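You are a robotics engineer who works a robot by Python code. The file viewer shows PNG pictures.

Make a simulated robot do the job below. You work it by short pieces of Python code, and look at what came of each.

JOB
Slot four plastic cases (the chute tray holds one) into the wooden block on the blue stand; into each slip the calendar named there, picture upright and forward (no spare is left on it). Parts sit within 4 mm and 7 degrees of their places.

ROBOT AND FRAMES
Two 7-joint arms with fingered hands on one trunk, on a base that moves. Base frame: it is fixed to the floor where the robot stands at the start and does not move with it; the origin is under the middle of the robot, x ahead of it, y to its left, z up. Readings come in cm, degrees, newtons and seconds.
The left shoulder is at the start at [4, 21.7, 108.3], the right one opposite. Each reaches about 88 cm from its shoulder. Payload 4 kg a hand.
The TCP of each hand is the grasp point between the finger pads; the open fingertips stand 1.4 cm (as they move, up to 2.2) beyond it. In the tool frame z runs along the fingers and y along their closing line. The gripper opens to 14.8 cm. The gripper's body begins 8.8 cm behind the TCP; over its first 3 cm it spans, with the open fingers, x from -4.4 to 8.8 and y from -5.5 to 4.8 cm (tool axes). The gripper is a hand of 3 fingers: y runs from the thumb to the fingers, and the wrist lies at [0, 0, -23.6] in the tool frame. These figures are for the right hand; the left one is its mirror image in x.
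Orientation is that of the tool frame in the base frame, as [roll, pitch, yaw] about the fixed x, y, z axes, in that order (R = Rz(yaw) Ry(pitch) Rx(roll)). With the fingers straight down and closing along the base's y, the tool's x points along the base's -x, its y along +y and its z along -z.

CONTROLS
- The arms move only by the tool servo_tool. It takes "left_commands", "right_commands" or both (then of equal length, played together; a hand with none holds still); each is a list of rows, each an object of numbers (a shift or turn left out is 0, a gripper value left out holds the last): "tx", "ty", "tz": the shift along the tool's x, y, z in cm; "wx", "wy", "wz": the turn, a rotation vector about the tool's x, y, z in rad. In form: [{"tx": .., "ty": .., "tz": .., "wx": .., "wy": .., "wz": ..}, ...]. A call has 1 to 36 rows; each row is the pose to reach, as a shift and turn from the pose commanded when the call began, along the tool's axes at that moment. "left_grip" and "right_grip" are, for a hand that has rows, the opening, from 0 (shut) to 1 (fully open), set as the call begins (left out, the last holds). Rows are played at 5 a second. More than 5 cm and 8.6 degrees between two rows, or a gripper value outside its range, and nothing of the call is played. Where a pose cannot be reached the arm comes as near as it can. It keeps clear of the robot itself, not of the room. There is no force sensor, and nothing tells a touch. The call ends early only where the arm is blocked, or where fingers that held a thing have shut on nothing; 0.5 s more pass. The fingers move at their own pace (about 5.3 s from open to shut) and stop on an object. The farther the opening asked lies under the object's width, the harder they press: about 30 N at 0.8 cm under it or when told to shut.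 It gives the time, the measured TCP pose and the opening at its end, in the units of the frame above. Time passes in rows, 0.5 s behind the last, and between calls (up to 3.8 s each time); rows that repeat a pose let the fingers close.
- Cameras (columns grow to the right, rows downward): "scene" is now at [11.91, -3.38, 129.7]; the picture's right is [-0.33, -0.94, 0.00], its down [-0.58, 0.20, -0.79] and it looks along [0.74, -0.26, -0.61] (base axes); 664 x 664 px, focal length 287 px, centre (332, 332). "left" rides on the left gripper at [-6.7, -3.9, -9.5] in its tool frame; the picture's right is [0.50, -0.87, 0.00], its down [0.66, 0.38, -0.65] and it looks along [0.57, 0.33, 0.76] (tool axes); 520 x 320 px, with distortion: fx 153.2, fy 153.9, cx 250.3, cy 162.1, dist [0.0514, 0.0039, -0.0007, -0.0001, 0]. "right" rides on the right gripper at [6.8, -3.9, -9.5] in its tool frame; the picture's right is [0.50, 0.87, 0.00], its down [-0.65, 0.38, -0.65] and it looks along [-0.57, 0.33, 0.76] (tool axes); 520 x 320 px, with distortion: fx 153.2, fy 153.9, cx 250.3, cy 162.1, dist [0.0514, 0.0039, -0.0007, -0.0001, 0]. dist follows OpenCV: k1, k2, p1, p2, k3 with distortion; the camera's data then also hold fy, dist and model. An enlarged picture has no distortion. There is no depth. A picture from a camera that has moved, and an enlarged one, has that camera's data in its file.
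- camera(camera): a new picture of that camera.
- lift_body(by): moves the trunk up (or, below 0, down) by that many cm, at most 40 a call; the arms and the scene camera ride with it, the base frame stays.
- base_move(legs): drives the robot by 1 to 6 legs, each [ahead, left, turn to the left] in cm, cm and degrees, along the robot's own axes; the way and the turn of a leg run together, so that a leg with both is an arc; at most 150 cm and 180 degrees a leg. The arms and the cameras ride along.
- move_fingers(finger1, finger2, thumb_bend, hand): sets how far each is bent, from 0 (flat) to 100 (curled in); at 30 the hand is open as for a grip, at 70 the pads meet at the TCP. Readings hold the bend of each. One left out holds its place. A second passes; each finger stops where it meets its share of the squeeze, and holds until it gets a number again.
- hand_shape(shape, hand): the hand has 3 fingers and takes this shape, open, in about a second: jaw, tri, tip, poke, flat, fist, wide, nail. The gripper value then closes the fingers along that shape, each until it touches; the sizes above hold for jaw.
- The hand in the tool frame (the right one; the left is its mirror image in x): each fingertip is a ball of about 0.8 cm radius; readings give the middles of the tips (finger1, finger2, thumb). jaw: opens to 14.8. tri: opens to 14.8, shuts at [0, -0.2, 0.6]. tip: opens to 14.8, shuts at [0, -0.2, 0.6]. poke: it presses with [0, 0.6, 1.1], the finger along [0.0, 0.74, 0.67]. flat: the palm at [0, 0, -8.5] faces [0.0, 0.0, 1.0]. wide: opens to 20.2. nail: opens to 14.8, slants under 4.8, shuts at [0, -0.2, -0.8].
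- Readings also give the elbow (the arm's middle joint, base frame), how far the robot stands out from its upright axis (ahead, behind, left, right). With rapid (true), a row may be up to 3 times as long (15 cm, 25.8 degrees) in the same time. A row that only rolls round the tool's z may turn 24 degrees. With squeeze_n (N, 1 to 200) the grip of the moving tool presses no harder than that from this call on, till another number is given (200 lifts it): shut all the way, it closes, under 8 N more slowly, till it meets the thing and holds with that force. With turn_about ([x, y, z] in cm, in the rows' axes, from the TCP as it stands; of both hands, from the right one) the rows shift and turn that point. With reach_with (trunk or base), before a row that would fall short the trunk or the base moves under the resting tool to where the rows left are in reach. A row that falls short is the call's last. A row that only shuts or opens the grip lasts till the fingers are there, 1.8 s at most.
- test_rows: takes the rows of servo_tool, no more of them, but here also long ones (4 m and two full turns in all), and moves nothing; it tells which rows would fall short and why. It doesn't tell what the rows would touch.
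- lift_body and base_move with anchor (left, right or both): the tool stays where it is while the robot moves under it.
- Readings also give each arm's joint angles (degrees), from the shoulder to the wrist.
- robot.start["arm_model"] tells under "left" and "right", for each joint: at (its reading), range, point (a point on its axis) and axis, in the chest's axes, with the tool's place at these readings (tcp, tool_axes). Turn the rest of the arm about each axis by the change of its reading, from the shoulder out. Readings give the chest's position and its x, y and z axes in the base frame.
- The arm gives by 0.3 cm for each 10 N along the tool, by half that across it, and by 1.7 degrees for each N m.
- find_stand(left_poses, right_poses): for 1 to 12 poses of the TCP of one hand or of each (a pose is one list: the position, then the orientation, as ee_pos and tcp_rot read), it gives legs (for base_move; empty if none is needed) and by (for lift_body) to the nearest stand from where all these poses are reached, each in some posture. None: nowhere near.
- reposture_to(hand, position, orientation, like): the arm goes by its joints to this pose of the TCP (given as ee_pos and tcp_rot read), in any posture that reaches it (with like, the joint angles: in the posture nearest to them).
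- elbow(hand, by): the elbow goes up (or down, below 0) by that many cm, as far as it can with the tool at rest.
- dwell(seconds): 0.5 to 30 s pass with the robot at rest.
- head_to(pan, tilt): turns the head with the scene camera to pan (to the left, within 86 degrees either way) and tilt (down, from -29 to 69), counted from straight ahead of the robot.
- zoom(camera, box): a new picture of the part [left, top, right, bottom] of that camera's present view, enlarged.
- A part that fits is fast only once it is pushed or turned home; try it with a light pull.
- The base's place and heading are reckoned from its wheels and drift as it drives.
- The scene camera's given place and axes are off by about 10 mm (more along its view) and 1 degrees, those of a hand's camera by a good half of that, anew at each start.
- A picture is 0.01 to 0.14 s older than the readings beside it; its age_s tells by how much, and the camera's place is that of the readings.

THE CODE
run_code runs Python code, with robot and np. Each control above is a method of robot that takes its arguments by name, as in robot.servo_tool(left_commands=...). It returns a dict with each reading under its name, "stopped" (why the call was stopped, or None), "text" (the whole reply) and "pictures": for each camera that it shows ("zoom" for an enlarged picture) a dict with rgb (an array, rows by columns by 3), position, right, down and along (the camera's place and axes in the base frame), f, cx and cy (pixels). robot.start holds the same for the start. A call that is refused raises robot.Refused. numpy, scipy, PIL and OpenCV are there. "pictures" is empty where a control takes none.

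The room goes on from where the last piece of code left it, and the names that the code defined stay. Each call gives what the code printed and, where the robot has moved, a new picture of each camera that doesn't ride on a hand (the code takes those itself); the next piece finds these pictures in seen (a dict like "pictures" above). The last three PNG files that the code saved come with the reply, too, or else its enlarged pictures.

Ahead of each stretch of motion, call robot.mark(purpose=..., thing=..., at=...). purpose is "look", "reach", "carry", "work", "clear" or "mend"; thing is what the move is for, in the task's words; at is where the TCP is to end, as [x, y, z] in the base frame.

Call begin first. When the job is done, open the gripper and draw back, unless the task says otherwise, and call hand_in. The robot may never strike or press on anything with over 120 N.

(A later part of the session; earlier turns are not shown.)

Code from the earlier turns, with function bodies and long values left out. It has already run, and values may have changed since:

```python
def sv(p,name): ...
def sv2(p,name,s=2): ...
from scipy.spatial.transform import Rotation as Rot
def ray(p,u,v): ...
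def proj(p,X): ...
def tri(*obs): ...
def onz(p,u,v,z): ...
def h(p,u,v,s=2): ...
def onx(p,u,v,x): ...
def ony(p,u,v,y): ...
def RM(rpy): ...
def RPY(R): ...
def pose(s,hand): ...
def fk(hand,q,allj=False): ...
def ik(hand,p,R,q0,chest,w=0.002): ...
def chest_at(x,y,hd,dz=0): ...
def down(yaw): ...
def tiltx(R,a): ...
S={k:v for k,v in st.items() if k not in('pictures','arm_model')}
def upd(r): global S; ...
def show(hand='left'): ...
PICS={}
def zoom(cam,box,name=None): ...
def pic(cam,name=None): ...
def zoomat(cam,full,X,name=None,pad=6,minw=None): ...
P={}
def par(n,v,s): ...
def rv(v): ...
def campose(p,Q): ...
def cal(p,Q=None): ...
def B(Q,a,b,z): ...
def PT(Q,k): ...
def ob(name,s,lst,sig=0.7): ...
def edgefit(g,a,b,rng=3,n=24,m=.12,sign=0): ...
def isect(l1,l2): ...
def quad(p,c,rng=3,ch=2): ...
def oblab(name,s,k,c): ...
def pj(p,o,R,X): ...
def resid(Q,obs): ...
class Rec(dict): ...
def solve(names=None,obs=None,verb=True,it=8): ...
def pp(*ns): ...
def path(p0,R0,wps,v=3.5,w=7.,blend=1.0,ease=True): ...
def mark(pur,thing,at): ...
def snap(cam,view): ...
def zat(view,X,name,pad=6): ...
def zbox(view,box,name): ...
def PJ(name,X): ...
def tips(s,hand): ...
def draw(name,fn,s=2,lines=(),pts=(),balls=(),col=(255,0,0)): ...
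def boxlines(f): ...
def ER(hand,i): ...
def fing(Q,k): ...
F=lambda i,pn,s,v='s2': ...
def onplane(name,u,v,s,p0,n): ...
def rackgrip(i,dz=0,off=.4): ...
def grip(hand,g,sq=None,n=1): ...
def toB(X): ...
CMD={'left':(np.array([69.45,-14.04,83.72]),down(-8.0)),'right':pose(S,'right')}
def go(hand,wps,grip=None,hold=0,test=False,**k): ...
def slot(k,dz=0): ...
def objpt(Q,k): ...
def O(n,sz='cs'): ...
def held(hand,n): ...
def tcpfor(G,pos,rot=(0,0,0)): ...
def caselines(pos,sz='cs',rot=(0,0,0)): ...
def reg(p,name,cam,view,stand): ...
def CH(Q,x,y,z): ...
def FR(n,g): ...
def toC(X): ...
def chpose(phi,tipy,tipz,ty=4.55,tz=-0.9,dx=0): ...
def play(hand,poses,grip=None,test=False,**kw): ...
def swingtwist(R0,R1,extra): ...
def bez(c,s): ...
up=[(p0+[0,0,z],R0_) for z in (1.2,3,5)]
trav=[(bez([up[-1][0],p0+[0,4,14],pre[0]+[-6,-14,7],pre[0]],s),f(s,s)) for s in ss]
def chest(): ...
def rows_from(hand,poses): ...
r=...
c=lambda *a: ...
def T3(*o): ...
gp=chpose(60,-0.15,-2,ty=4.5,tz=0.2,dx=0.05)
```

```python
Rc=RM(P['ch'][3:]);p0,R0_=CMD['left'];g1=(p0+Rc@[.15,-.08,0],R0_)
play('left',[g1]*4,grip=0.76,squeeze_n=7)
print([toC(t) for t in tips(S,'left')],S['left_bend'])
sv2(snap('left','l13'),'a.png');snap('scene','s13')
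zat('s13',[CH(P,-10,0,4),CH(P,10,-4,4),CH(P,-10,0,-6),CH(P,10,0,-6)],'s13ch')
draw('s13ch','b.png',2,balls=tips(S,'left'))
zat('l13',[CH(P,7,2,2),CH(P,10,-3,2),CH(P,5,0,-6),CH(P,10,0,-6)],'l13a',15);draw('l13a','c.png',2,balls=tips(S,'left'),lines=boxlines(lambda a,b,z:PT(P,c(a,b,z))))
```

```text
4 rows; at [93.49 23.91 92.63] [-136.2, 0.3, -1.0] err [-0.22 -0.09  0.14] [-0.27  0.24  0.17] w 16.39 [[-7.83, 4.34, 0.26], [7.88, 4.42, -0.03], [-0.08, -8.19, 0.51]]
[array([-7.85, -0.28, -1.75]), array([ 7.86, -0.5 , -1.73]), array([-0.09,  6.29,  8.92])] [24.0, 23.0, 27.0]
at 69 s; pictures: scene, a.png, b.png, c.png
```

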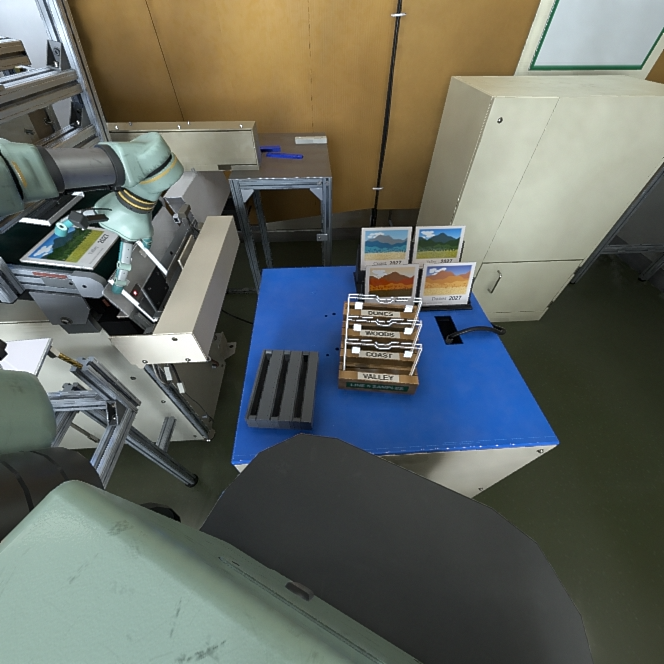

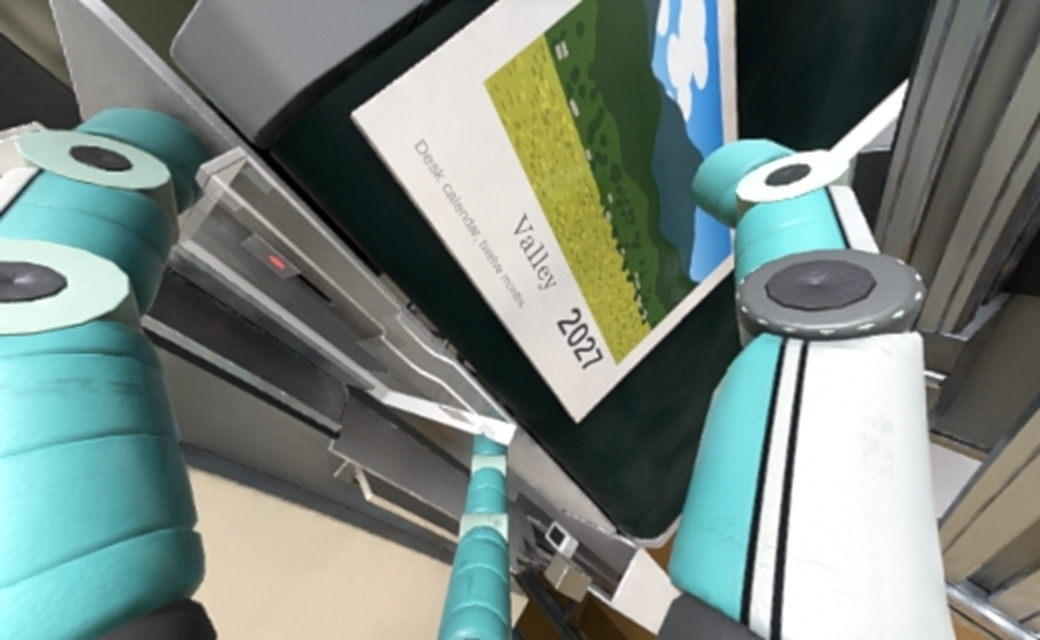

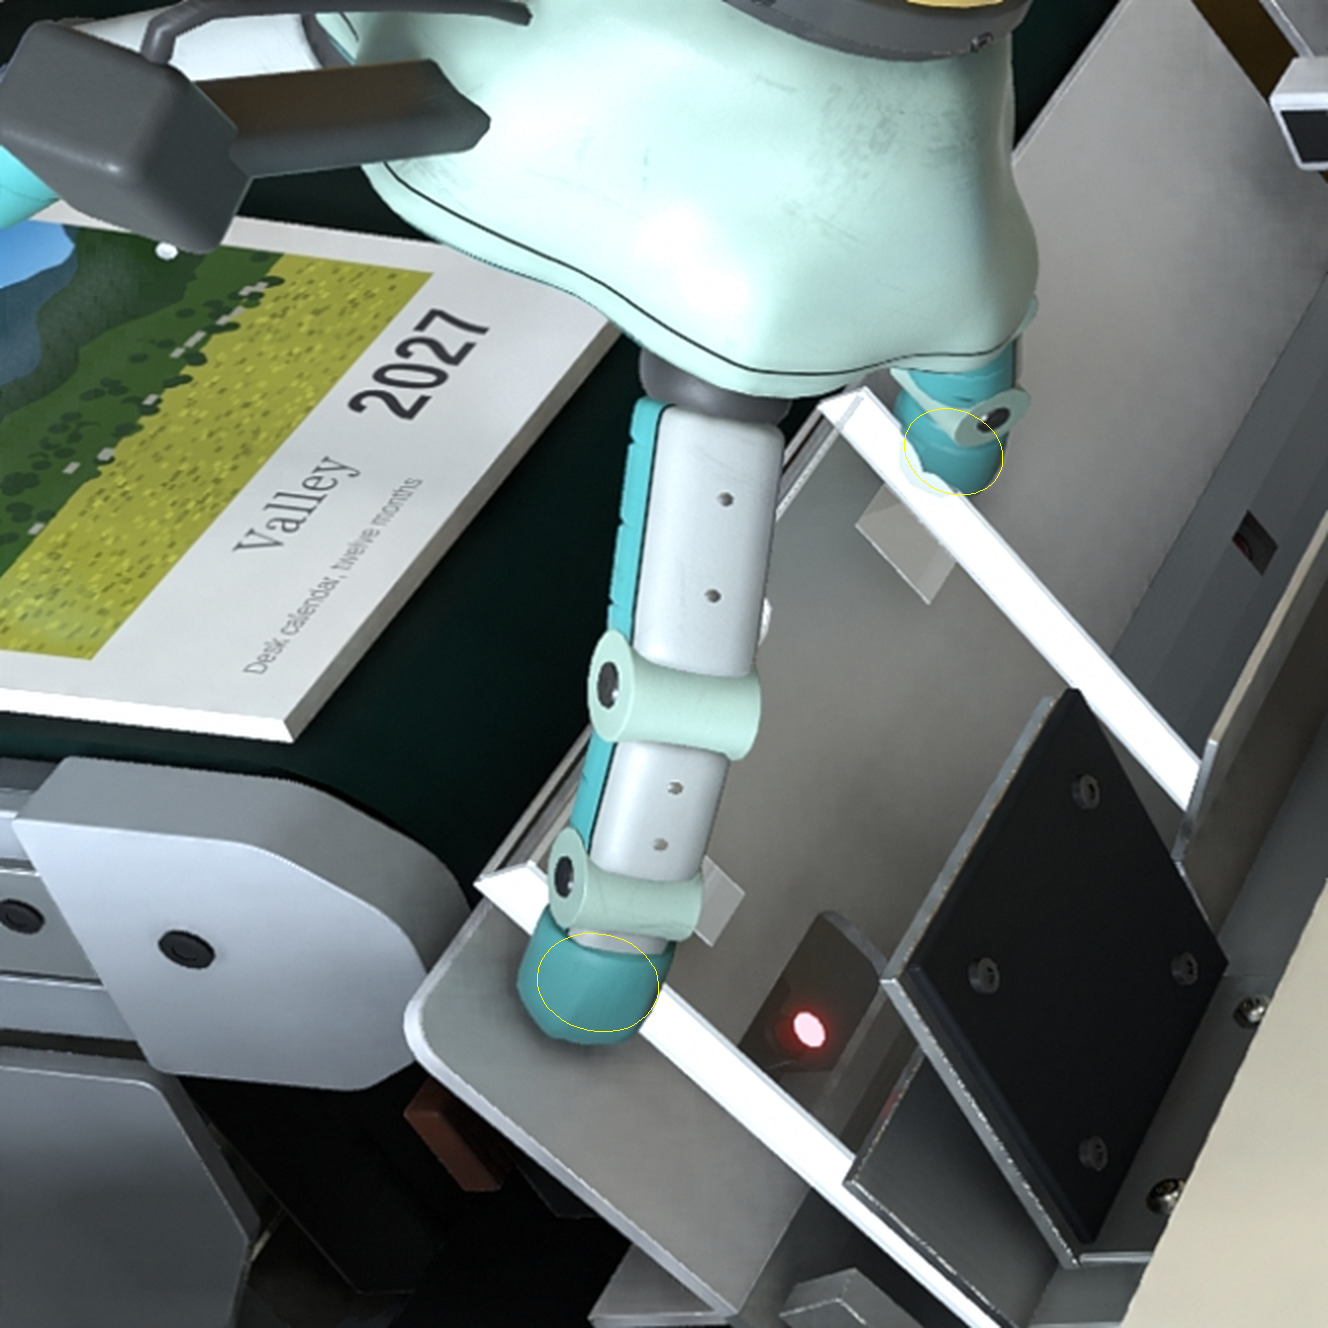

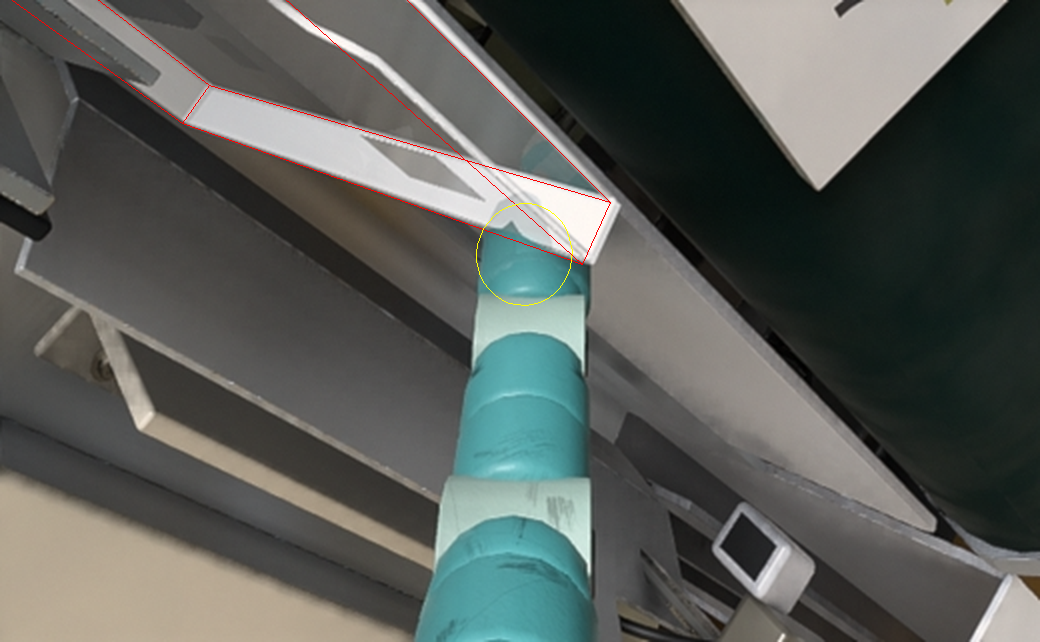

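```python
p0,R0_=CMD['left']
mark('carry','plastic case out of the chute tray',p0+Rc@[0,-.3,8])
go('left',[(p0+Rc@[0,-.22,.6],R0_),(p0+Rc@[0,-.3,4.5],R0_)],v=1.0)
print([toC(t) for t in tips(S,'left')],S['left_bend'])
sv2(snap('left','l14'),'a.png');snap('scene','s14')
zat('s14',[CH(P,-10,0,8),CH(P,10,-4,8),CH(P,-10,0,-8),CH(P,10,0,-8)],'s14ch')
draw('s14ch','b.png',2,balls=tips(S,'left'))
zbox('l14',[170,170,290,250],'l14a');zbox('l14',[40,45,160,135],'l14b');draw('l14a','c.png',3,balls=tips(S,'left'))
```

```text
7 rows; at [93.53 25.16 96.88] [-136.1, 0.0, -0.8] err [-0.2   0.21 -0.02] [-0.17 -0.06  0.37] w 15.99 [[-7.81, 4.06, 0.25], [7.87, 4.13, 0.07], [-0.03, -8.08, 0.53]]
[array([-7.79, -0.12,  2.87]), array([ 7.89, -0.21,  2.95]), array([-0.08,  6.27, 13.25])] [25.0, 24.0, 31.0]
at 72 s; pictures: scene, a.png, b.png, c.png
```

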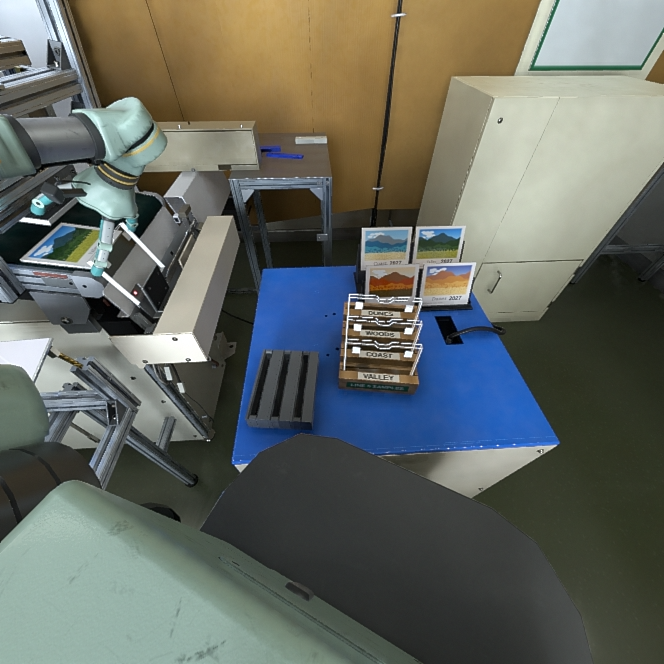

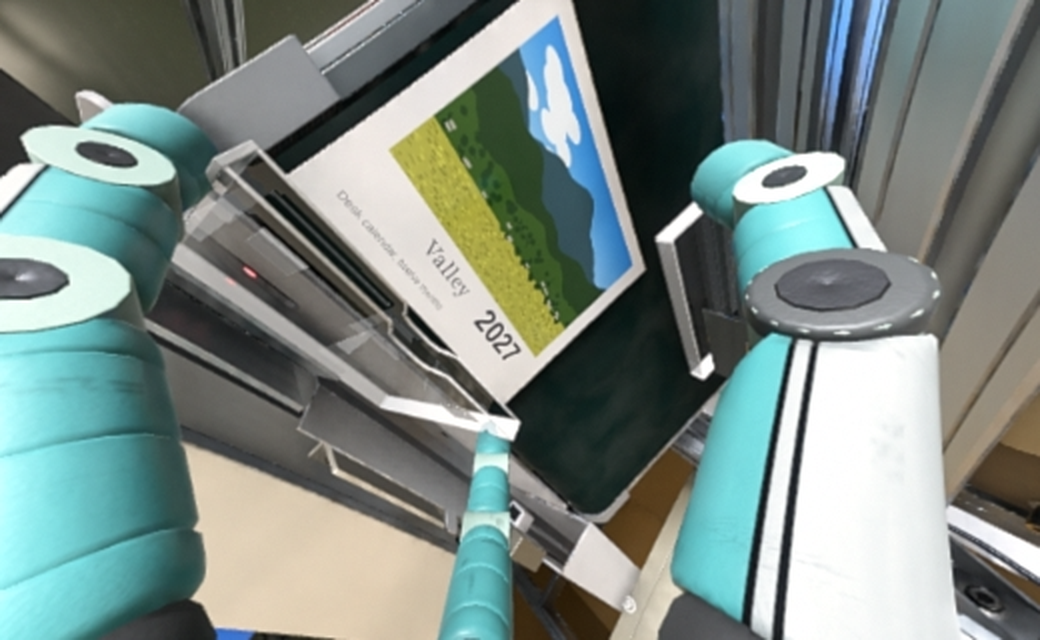

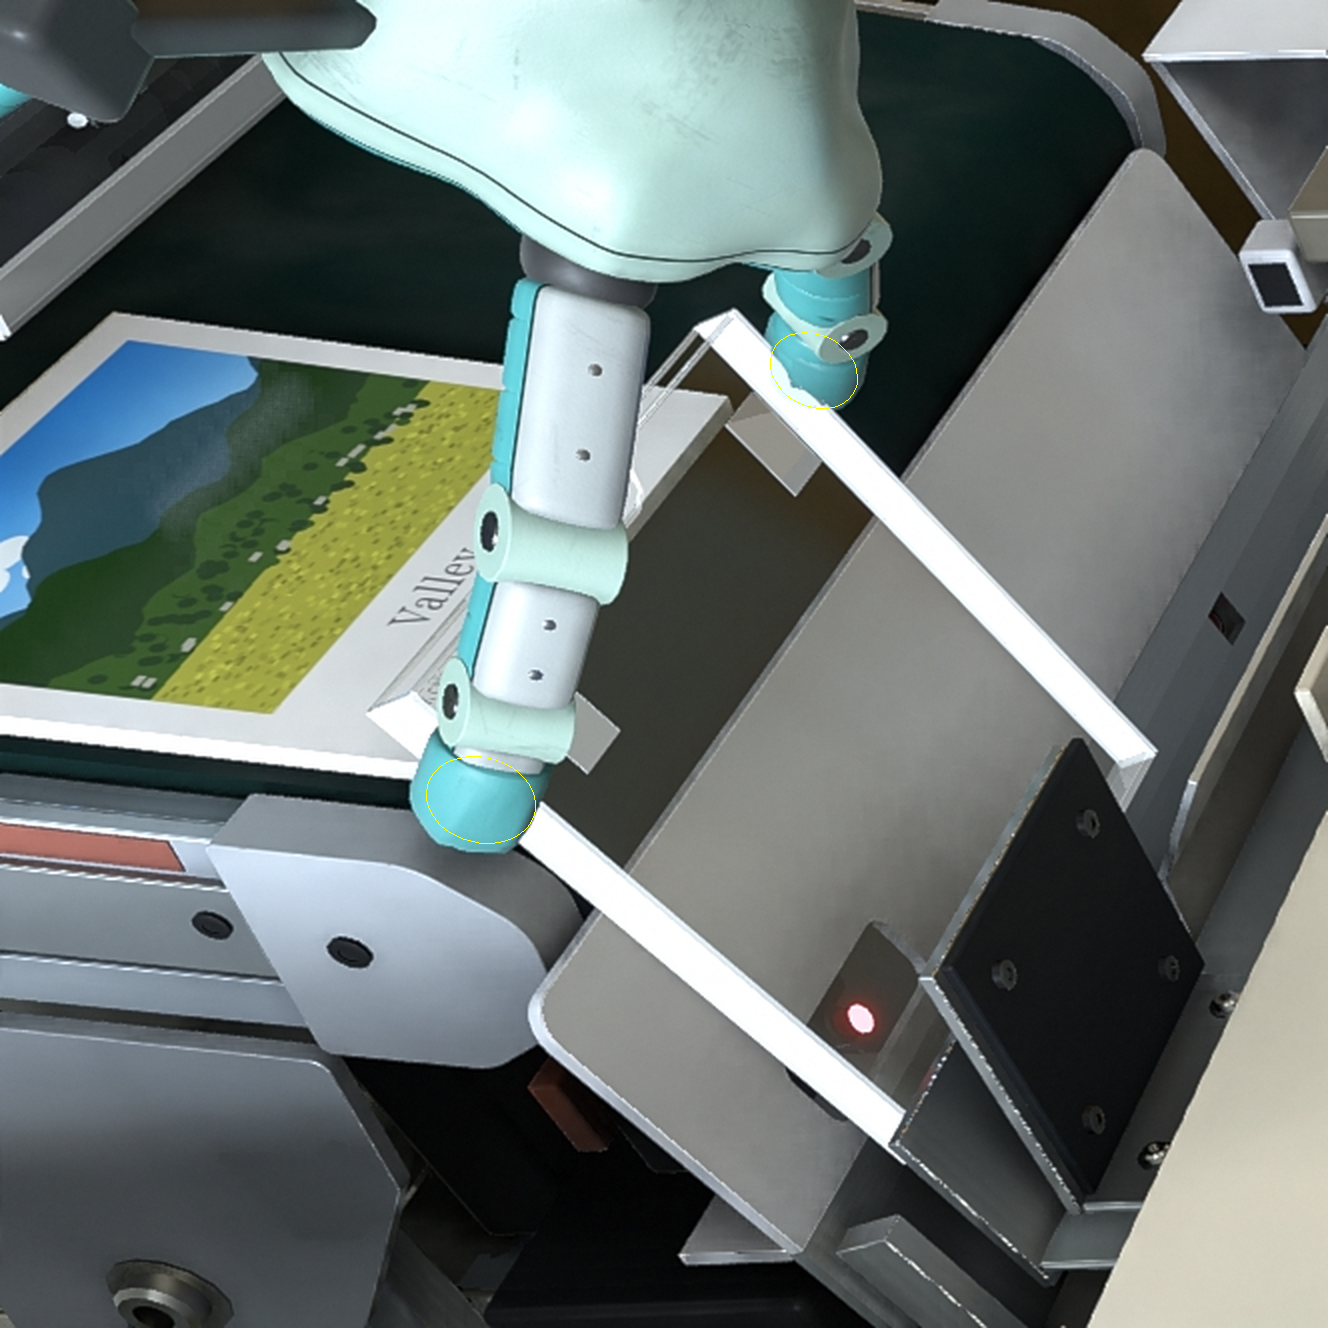

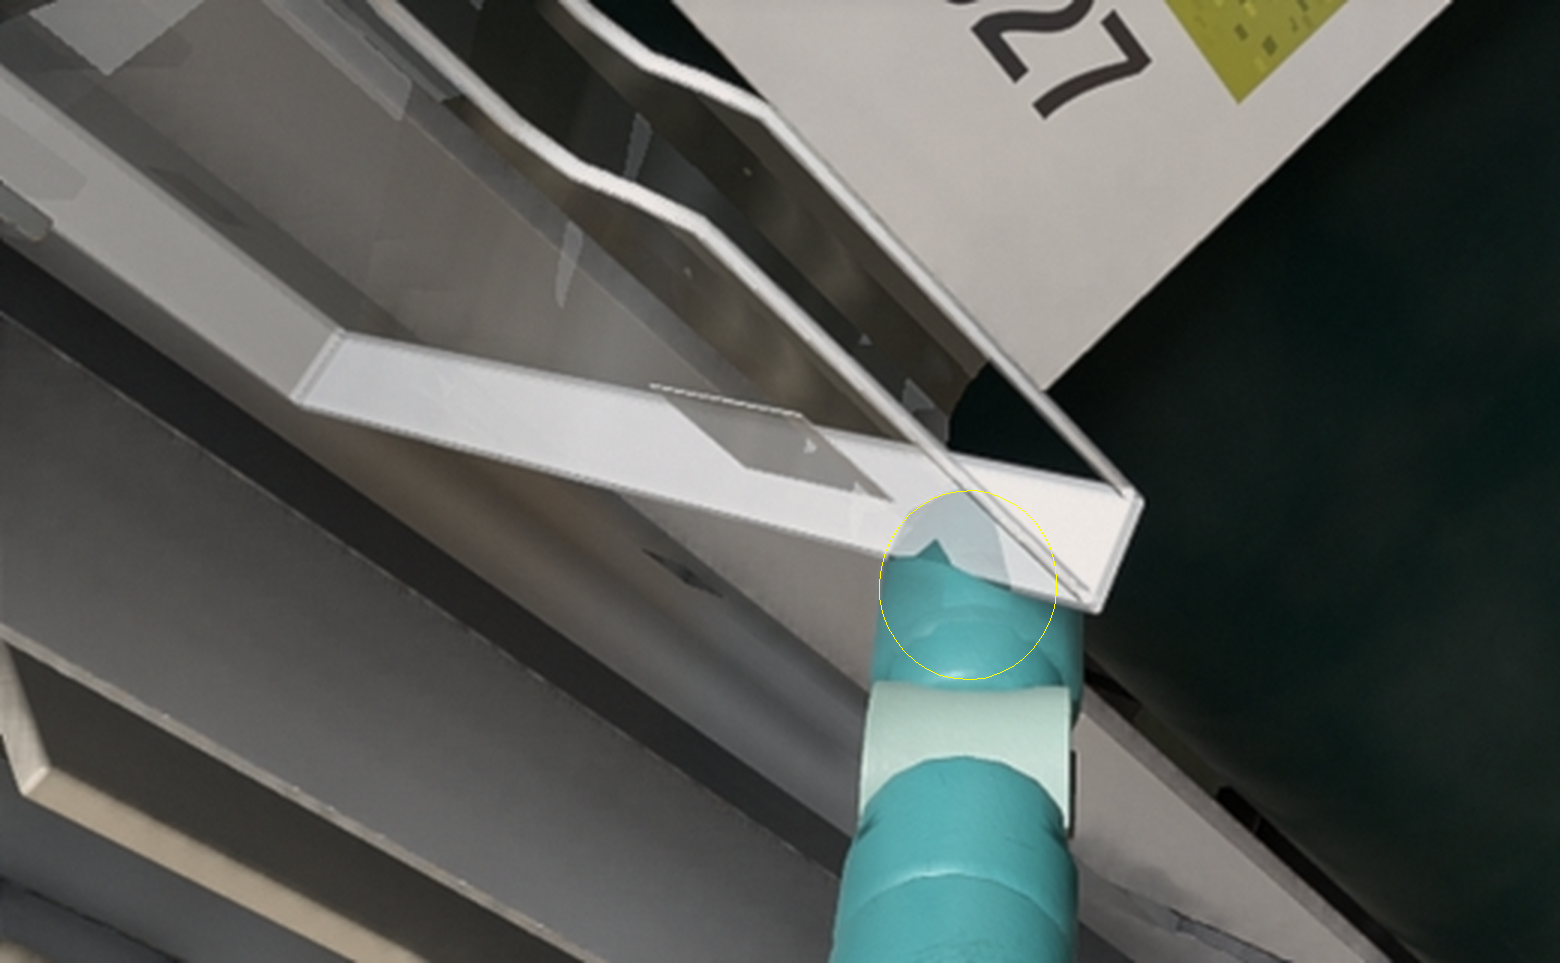

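```python
p0,R0_=CMD['left']
# object frame (a back, b left, z up), origin at bottom centre
Ro=Rc@np.array([[0,1,0],[-1,0,0],[0,0,1]]).T;po=CH(P,0.1,0,-12.38+4.75)
G=(Ro.T@(p0-po),Ro.T@R0_);print(G[0])
w1=(p0+Rc@[0,-.1,5.0],R0_)
w2=tcpfor(G,[92.5,12,91.5],(0,0,92))
w3=tcpfor(G,slot(3,9)+[1.0,2,0],(0,0,3))
w4=tcpfor(G,slot(3,2.0))
rows=go('left',[w1,w2,w3,w4,tcpfor(G,slot(3,-3.5))],v=2.8,w=6,test=True)
q=np.array(S['left_joint angles'])
for i,rw in enumerate(rows):
    p=p0+R0_@[rw['tx'],rw['ty'],rw['tz']];R=R0_@Rot.from_rotvec([rw['wx'],rw['wy'],rw['wz']]).as_matrix()
    q,e,el=ik('left',p,R,q,chest());Ro_=R@G[1].T;b=p-Ro_@G[0]
    if i%2==0: print(i,p,q.round(0),round(e,2),el.round(0),'ends',b+7.2*Ro_[:,1],b-7.2*Ro_[:,1])
```

```text
[ 1.55 -0.1  14.13]
30 every row is in reach
left fingertips at the last pose, as now bent (base frame): [[84.0, -25.0, 89.6], [81.3, -40.4, 89.6], [88.9, -33.7, 99.9]]
0 [93.74 25.21 97.9 ] [ 128.   64. -137.   77. -160.  136.   69.] 0.0 [ 69.  22. 117.] ends [86.31 19.99 84.74] [100.71  19.7   84.73]
2 [ 93.69  25.19 101.78] [ 134.   61. -141.   76. -161.  138.   65.] 0.0 [ 69.  22. 120.] ends [86.24 20.32 88.51] [100.64  19.9   88.51]
4 [ 93.32  20.35 103.54] [ 134.   55. -145.   81. -161.  143.   68.] 0.0 [ 70.  18. 122.] ends [85.82 17.27 89.77] [100.18  16.19  89.82]
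6 [ 92.93  15.19 105.09] [ 133.   47. -146.   85. -163.  148.   69.] 0.0 [ 71.  14. 124.] ends [85.45 14.03 91.02] [99.74 12.24 91.05]
8 [ 92.23   9.92 105.62] [ 133.   43. -144.   92. -163.  148.   72.] 0.0 [ 71.  12. 125.] ends [84.78 10.33 91.5 ] [98.68  6.58 91.5 ]
10 [ 91.36   4.59 105.62] [ 132.   41. -139.  100. -163.  147.   74.] 0.0 [ 71.  10. 126.] ends [84.12  6.37 91.49] [97.08  0.11 91.49]
12 [ 90.5   -0.74 105.61] [ 131.   38. -134.  106. -163.  145.   76.] 0.0 [ 71.   8. 126.] ends [83.7   2.34 91.49] [95.29 -6.2  91.49]
14 [ 89.63  -6.08 105.61] [ 129.   35. -130.  111. -163.  142.   77.] 0.0 [ 71.   6. 127.] ends [83.52 -1.79 91.48] [ 93.33 -12.33  91.48]
16 [ 88.76 -11.41 105.61] [ 128.   32. -125.  114. -163.  138.   77.] 0.0 [ 72.   4. 127.] ends [83.56 -6.07 91.48] [ 91.25 -18.24  91.48]
18 [ 87.9  -16.74 105.6 ] [ 126.   29. -121.  115. -163.  133.   77.] 0.0 [ 72.   2. 126.] ends [ 83.77 -10.53  91.47] [ 89.08 -23.91  91.47]
20 [ 87.03 -22.08 105.6 ] [ 124.   27. -117.  116. -163.  127.   77.] 0.0 [ 72.   0. 126.] ends [ 84.12 -15.21  91.47] [ 86.86 -29.34  91.47]
22 [ 86.16 -27.41 105.59] [ 121.   25. -113.  115. -163.  120.   75.] 0.0 [ 72.  -1. 125.] ends [ 84.57 -20.12  91.46] [ 84.66 -34.52  91.46]
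24 [ 85.34 -31.48 103.89] [ 119.   23. -113.  115. -163.  112.   78.] 0.0 [ 72.  -3. 124.] ends [ 84.76 -24.04  89.76] [ 82.87 -38.32  89.76]
26 [ 84.65 -32.93  98.81] [ 118.   18. -122.  116. -163.  105.   90.] 0.0 [ 72.  -6. 124.] ends [ 84.35 -25.48  84.68] [ 81.94 -39.67  84.68]
28 [ 84.55 -33.13  94.11] [ 118.   13. -132.  115. -162.   98.  103.] 0.0 [ 71.  -9. 123.] ends [ 84.29 -25.67  79.99] [ 81.81 -39.85  79.99]
at 74 s; pictures: scene
```

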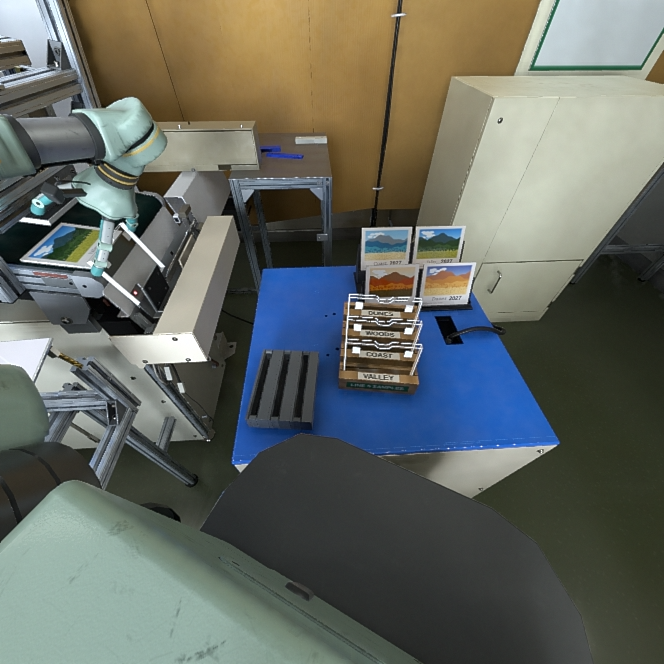

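```python
def tcpG(G,pos,yaw,lean):
    Ro=rv([0,0,P['blk'][2]+yaw])@rv([0,lean,0]);return np.array(pos)+Ro@G[0],Ro@G[1]
w0=(p0+Rc@[0,-.1,3.0],R0_);w1=(p0+Rc@[0,-.6,5.8],R0_)
w2=tcpG(G,[92.5,12,91.7],92,14)
w3=tcpG(G,slot(3,8.2)+[-0.6,0.1,0],0,6)
mark('carry','fourth plastic case to the DUNES slot',tcpfor(G,slot(3,-3.5))[0])
go('left',[w0,w1,w2,w3],v=2.4,w=5.5)
sv2(snap('left','l15'),'a.png');snap('scene','s15');sv2(snap('right','r15'),'b.png')
```

```text
30 rows; at [ 85.5  -33.08 104.75] [-126.0, -0.3, -99.7] err [0.1 0.2 0.2] [-0.3   0.05  0.24] w 15.98 [[-7.81, 4.06, 0.25], [7.87, 4.13, 0.07], [-0.03, -8.08, 0.53]]
at 82 s; pictures: scene, a.png, b.png
```

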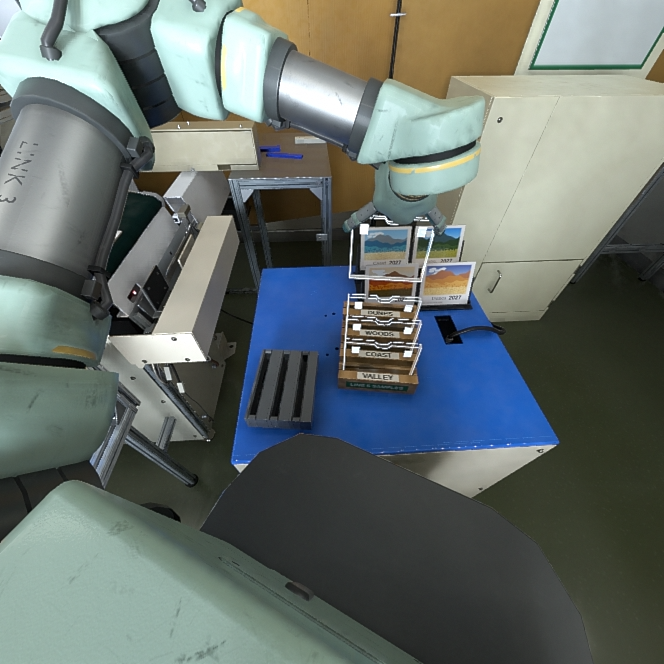

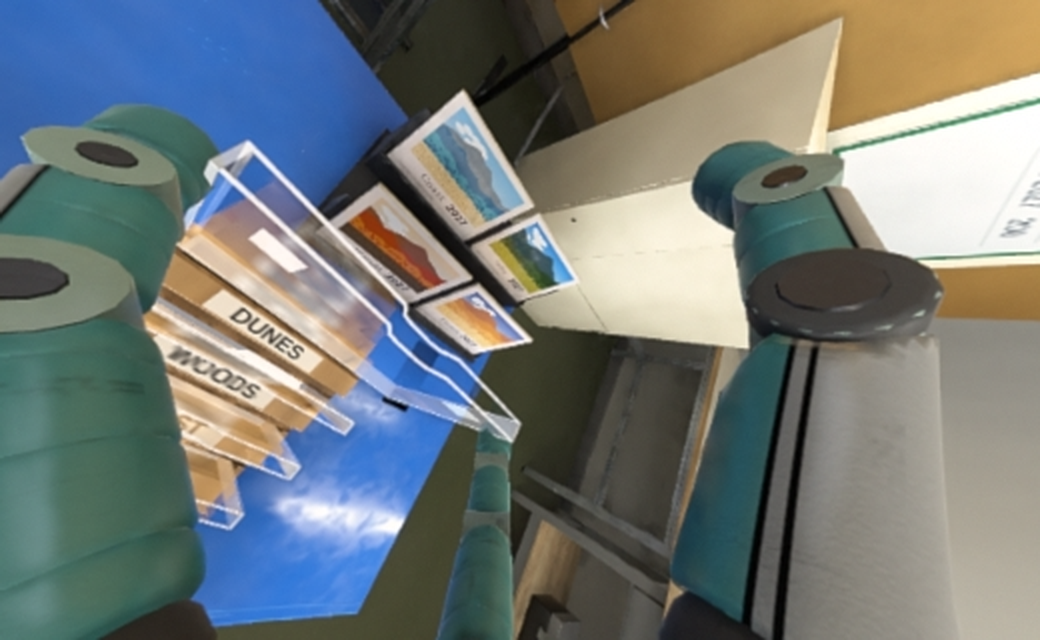

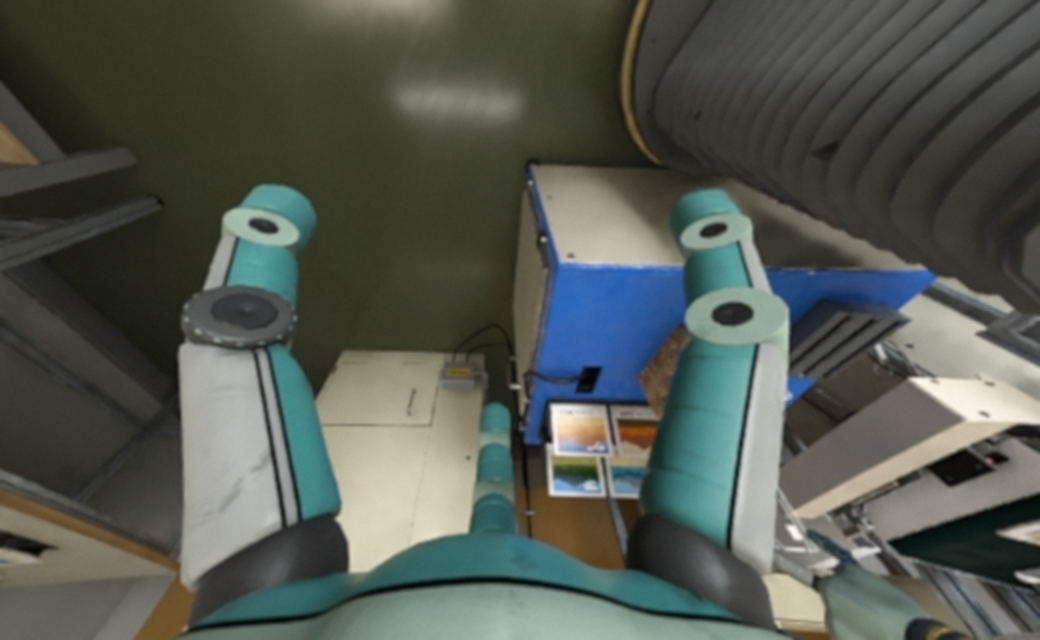

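```python
zbox('s15',[332,208,452,328],'s15h');zbox('l15',[70,60,200,180],'l15a');zbox('l15',[130,160,270,245],'l15b');zbox('l15',[150,40,295,182],'l15cal')
draw('s15h','a.png',2);draw('l15a','b.png',3);draw('l15b','c.png',3)
```

```text
at 84 s; pictures: a.png, b.png, c.png
```

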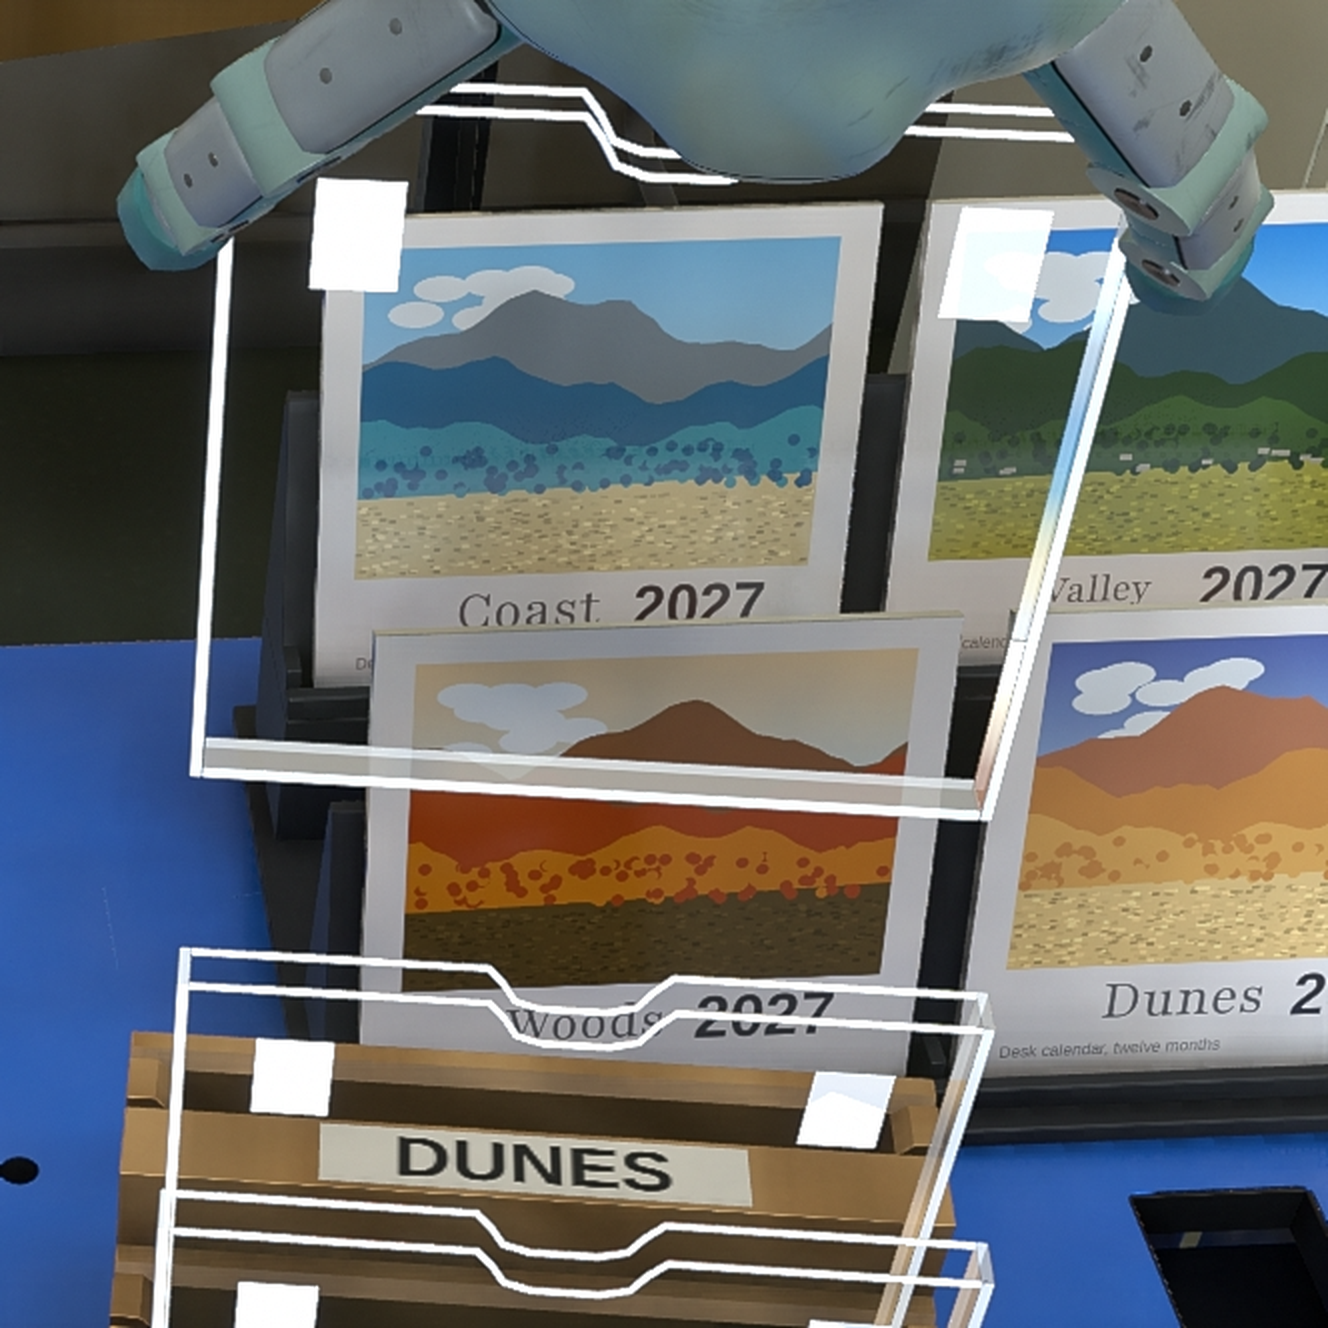

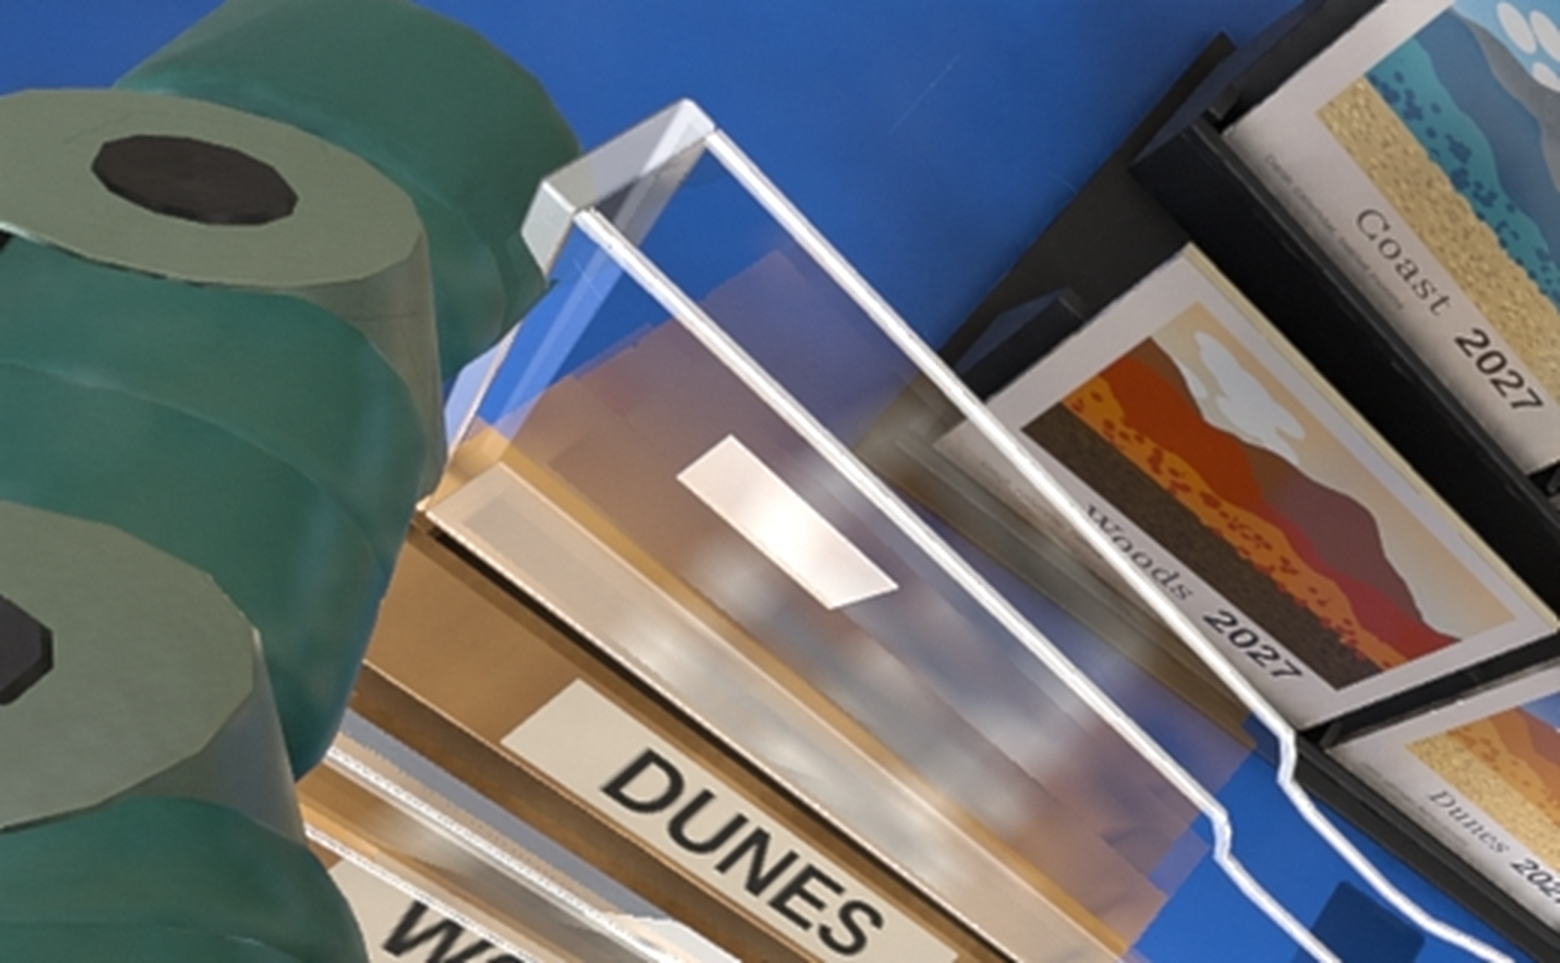

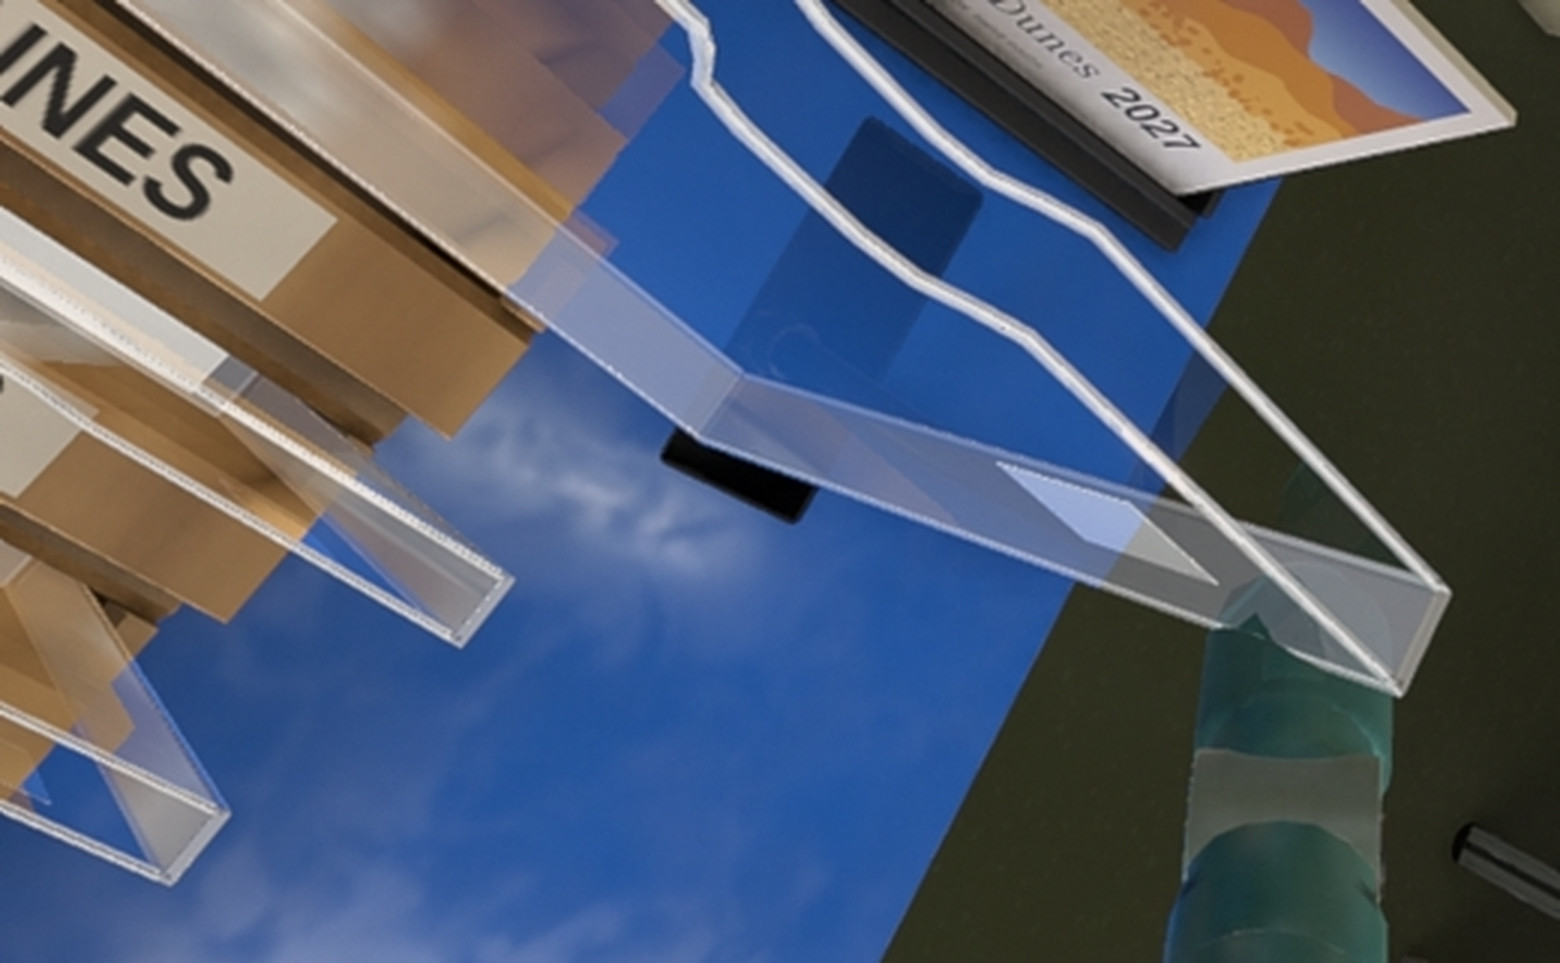

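```python
par('h15',[15,0,18.5,0,6,0],[2,2,2,8,8,8]);c=O('h15')
for k in range(4): par('bc%d'%k,[2.79+4.18*k,0,.8+2.015*k,0,0,0],[.15,.25,.1,.1,1,.6])
c2=O('bc2');c1=O('bc1');c0=O('bc0')
ob('s15h',2,[(c(-1,1,0),190,776),(c(-1,-1,0),989,821),(('line',c(-1,1,0),c(-1,1,1)),217,262),(('back',1),133,1031),(('back',-1),934,1079),(('step',3,1),120,1173),(c2(1,1,1),180,947),(c2(1,-1,1),987,993),(c2(-1,-1,1),995,1030),(c1(1,1,1),161,1189),(c1(1,-1,1),988,1243),(c1(-1,-1,1),995,1283)])
oblab('s15h',2,3,[321,1123,748,1150,752,1206,319,1178])
ob('l15a',3,[(c(1,1,1),688,97),(c(-1,1,1),543,180),(c(-1,1,0),414,507),(('lab',3,'TL'),577,679),(('lab',3,'BL'),501,743)])
ob('l15b',3,[(c(1,-1,1),1452,595),(c(-1,-1,1),1404,698),(c(-1,-1,0),704,443),(('lab',3,'TR'),338,220),(('lab',3,'BR'),262,301),(('step',3,-1),449,440),(('step',2,-1),226,626),(c2(1,-1,1),516,581),(c2(-1,-1,1),462,647),(c1(1,-1,1),232,813),(c1(-1,-1,1),173,886)])
solve();pp('cam_left','blk','cs','h15','v_l15','v_s15','bc1','bc2')
G=held('left','h15')
if np.abs(P['h15'][:2]-[15,0]).max()<1.5:
    go('left',[tcpfor(G,slot(3,4.5)),tcpfor(G,slot(3,.9))],v=1.4,w=2.2)
    snap('left','l16');snap('scene','s16')
    zat('s16',[slot(3,12)+[0,8,0],slot(3,12)+[0,-9,0],slot(2,0)+[-3,9,0]],'s16h');zbox('l16',[70,60,200,180],'l16a');zbox('l16',[130,160,270,245],'l16b')
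    for n,f,s in [('s16h','a.png',2),('l16a','b.png',3),('l16b','c.png',3)]: draw(n,f,s)
```

```text
rms 0.87 n 357
  out ('l15a', ('o', 'h15', 'cs', -1, 1, 0)) [-1.37 -2.93]
  out ('s2ch', ('ch', -1, -1, 0)) [-2.37  2.04]
cam_left [ 0.78  0.19  1.11 -0.21 -0.08 -0.16] +- [0.04 0.05 0.06 0.06 0.07 0.07]
blk [ 67.88 -30.14  -9.95] +- [0.04 0.03 0.07]
cs [14.37  1.02 12.39] +- [0.02 0.01 0.02]
h15 [14.97  0.06 18.76 -0.42  4.66 -0.41] +- [0.04 0.02 0.04 0.1  0.14 0.1 ]
v_l15 [ 0.   -0.09 -0.05  0.03  0.03  0.05] +- [0.05 0.05 0.05 0.08 0.08 0.08]
v_s15 [ 0.01 -0.   -0.01  0.01 -0.02 -0.01] +- [0.06 0.06 0.05 0.06 0.06 0.06]
bc1 [ 6.93  0.08  2.75  0.01  0.14 -0.02] +- [0.12 0.03 0.04 0.1  0.57 0.19]
bc2 [11.14  0.04  4.74  0.    0.2   0.25] +- [0.12 0.03 0.04 0.1  0.57 0.21]
8 rows; at [ 84.72 -33.03  97.36] [-121.3, 0.3, -99.3] err [0.06 0.27 0.1 ] [-0.1  -0.02  0.21] w 15.98 [[-7.81, 4.06, 0.25], [7.87, 4.13, 0.07], [-0.03, -8.08, 0.53]]
at 88 s; pictures: scene, a.png, b.png, c.png
```

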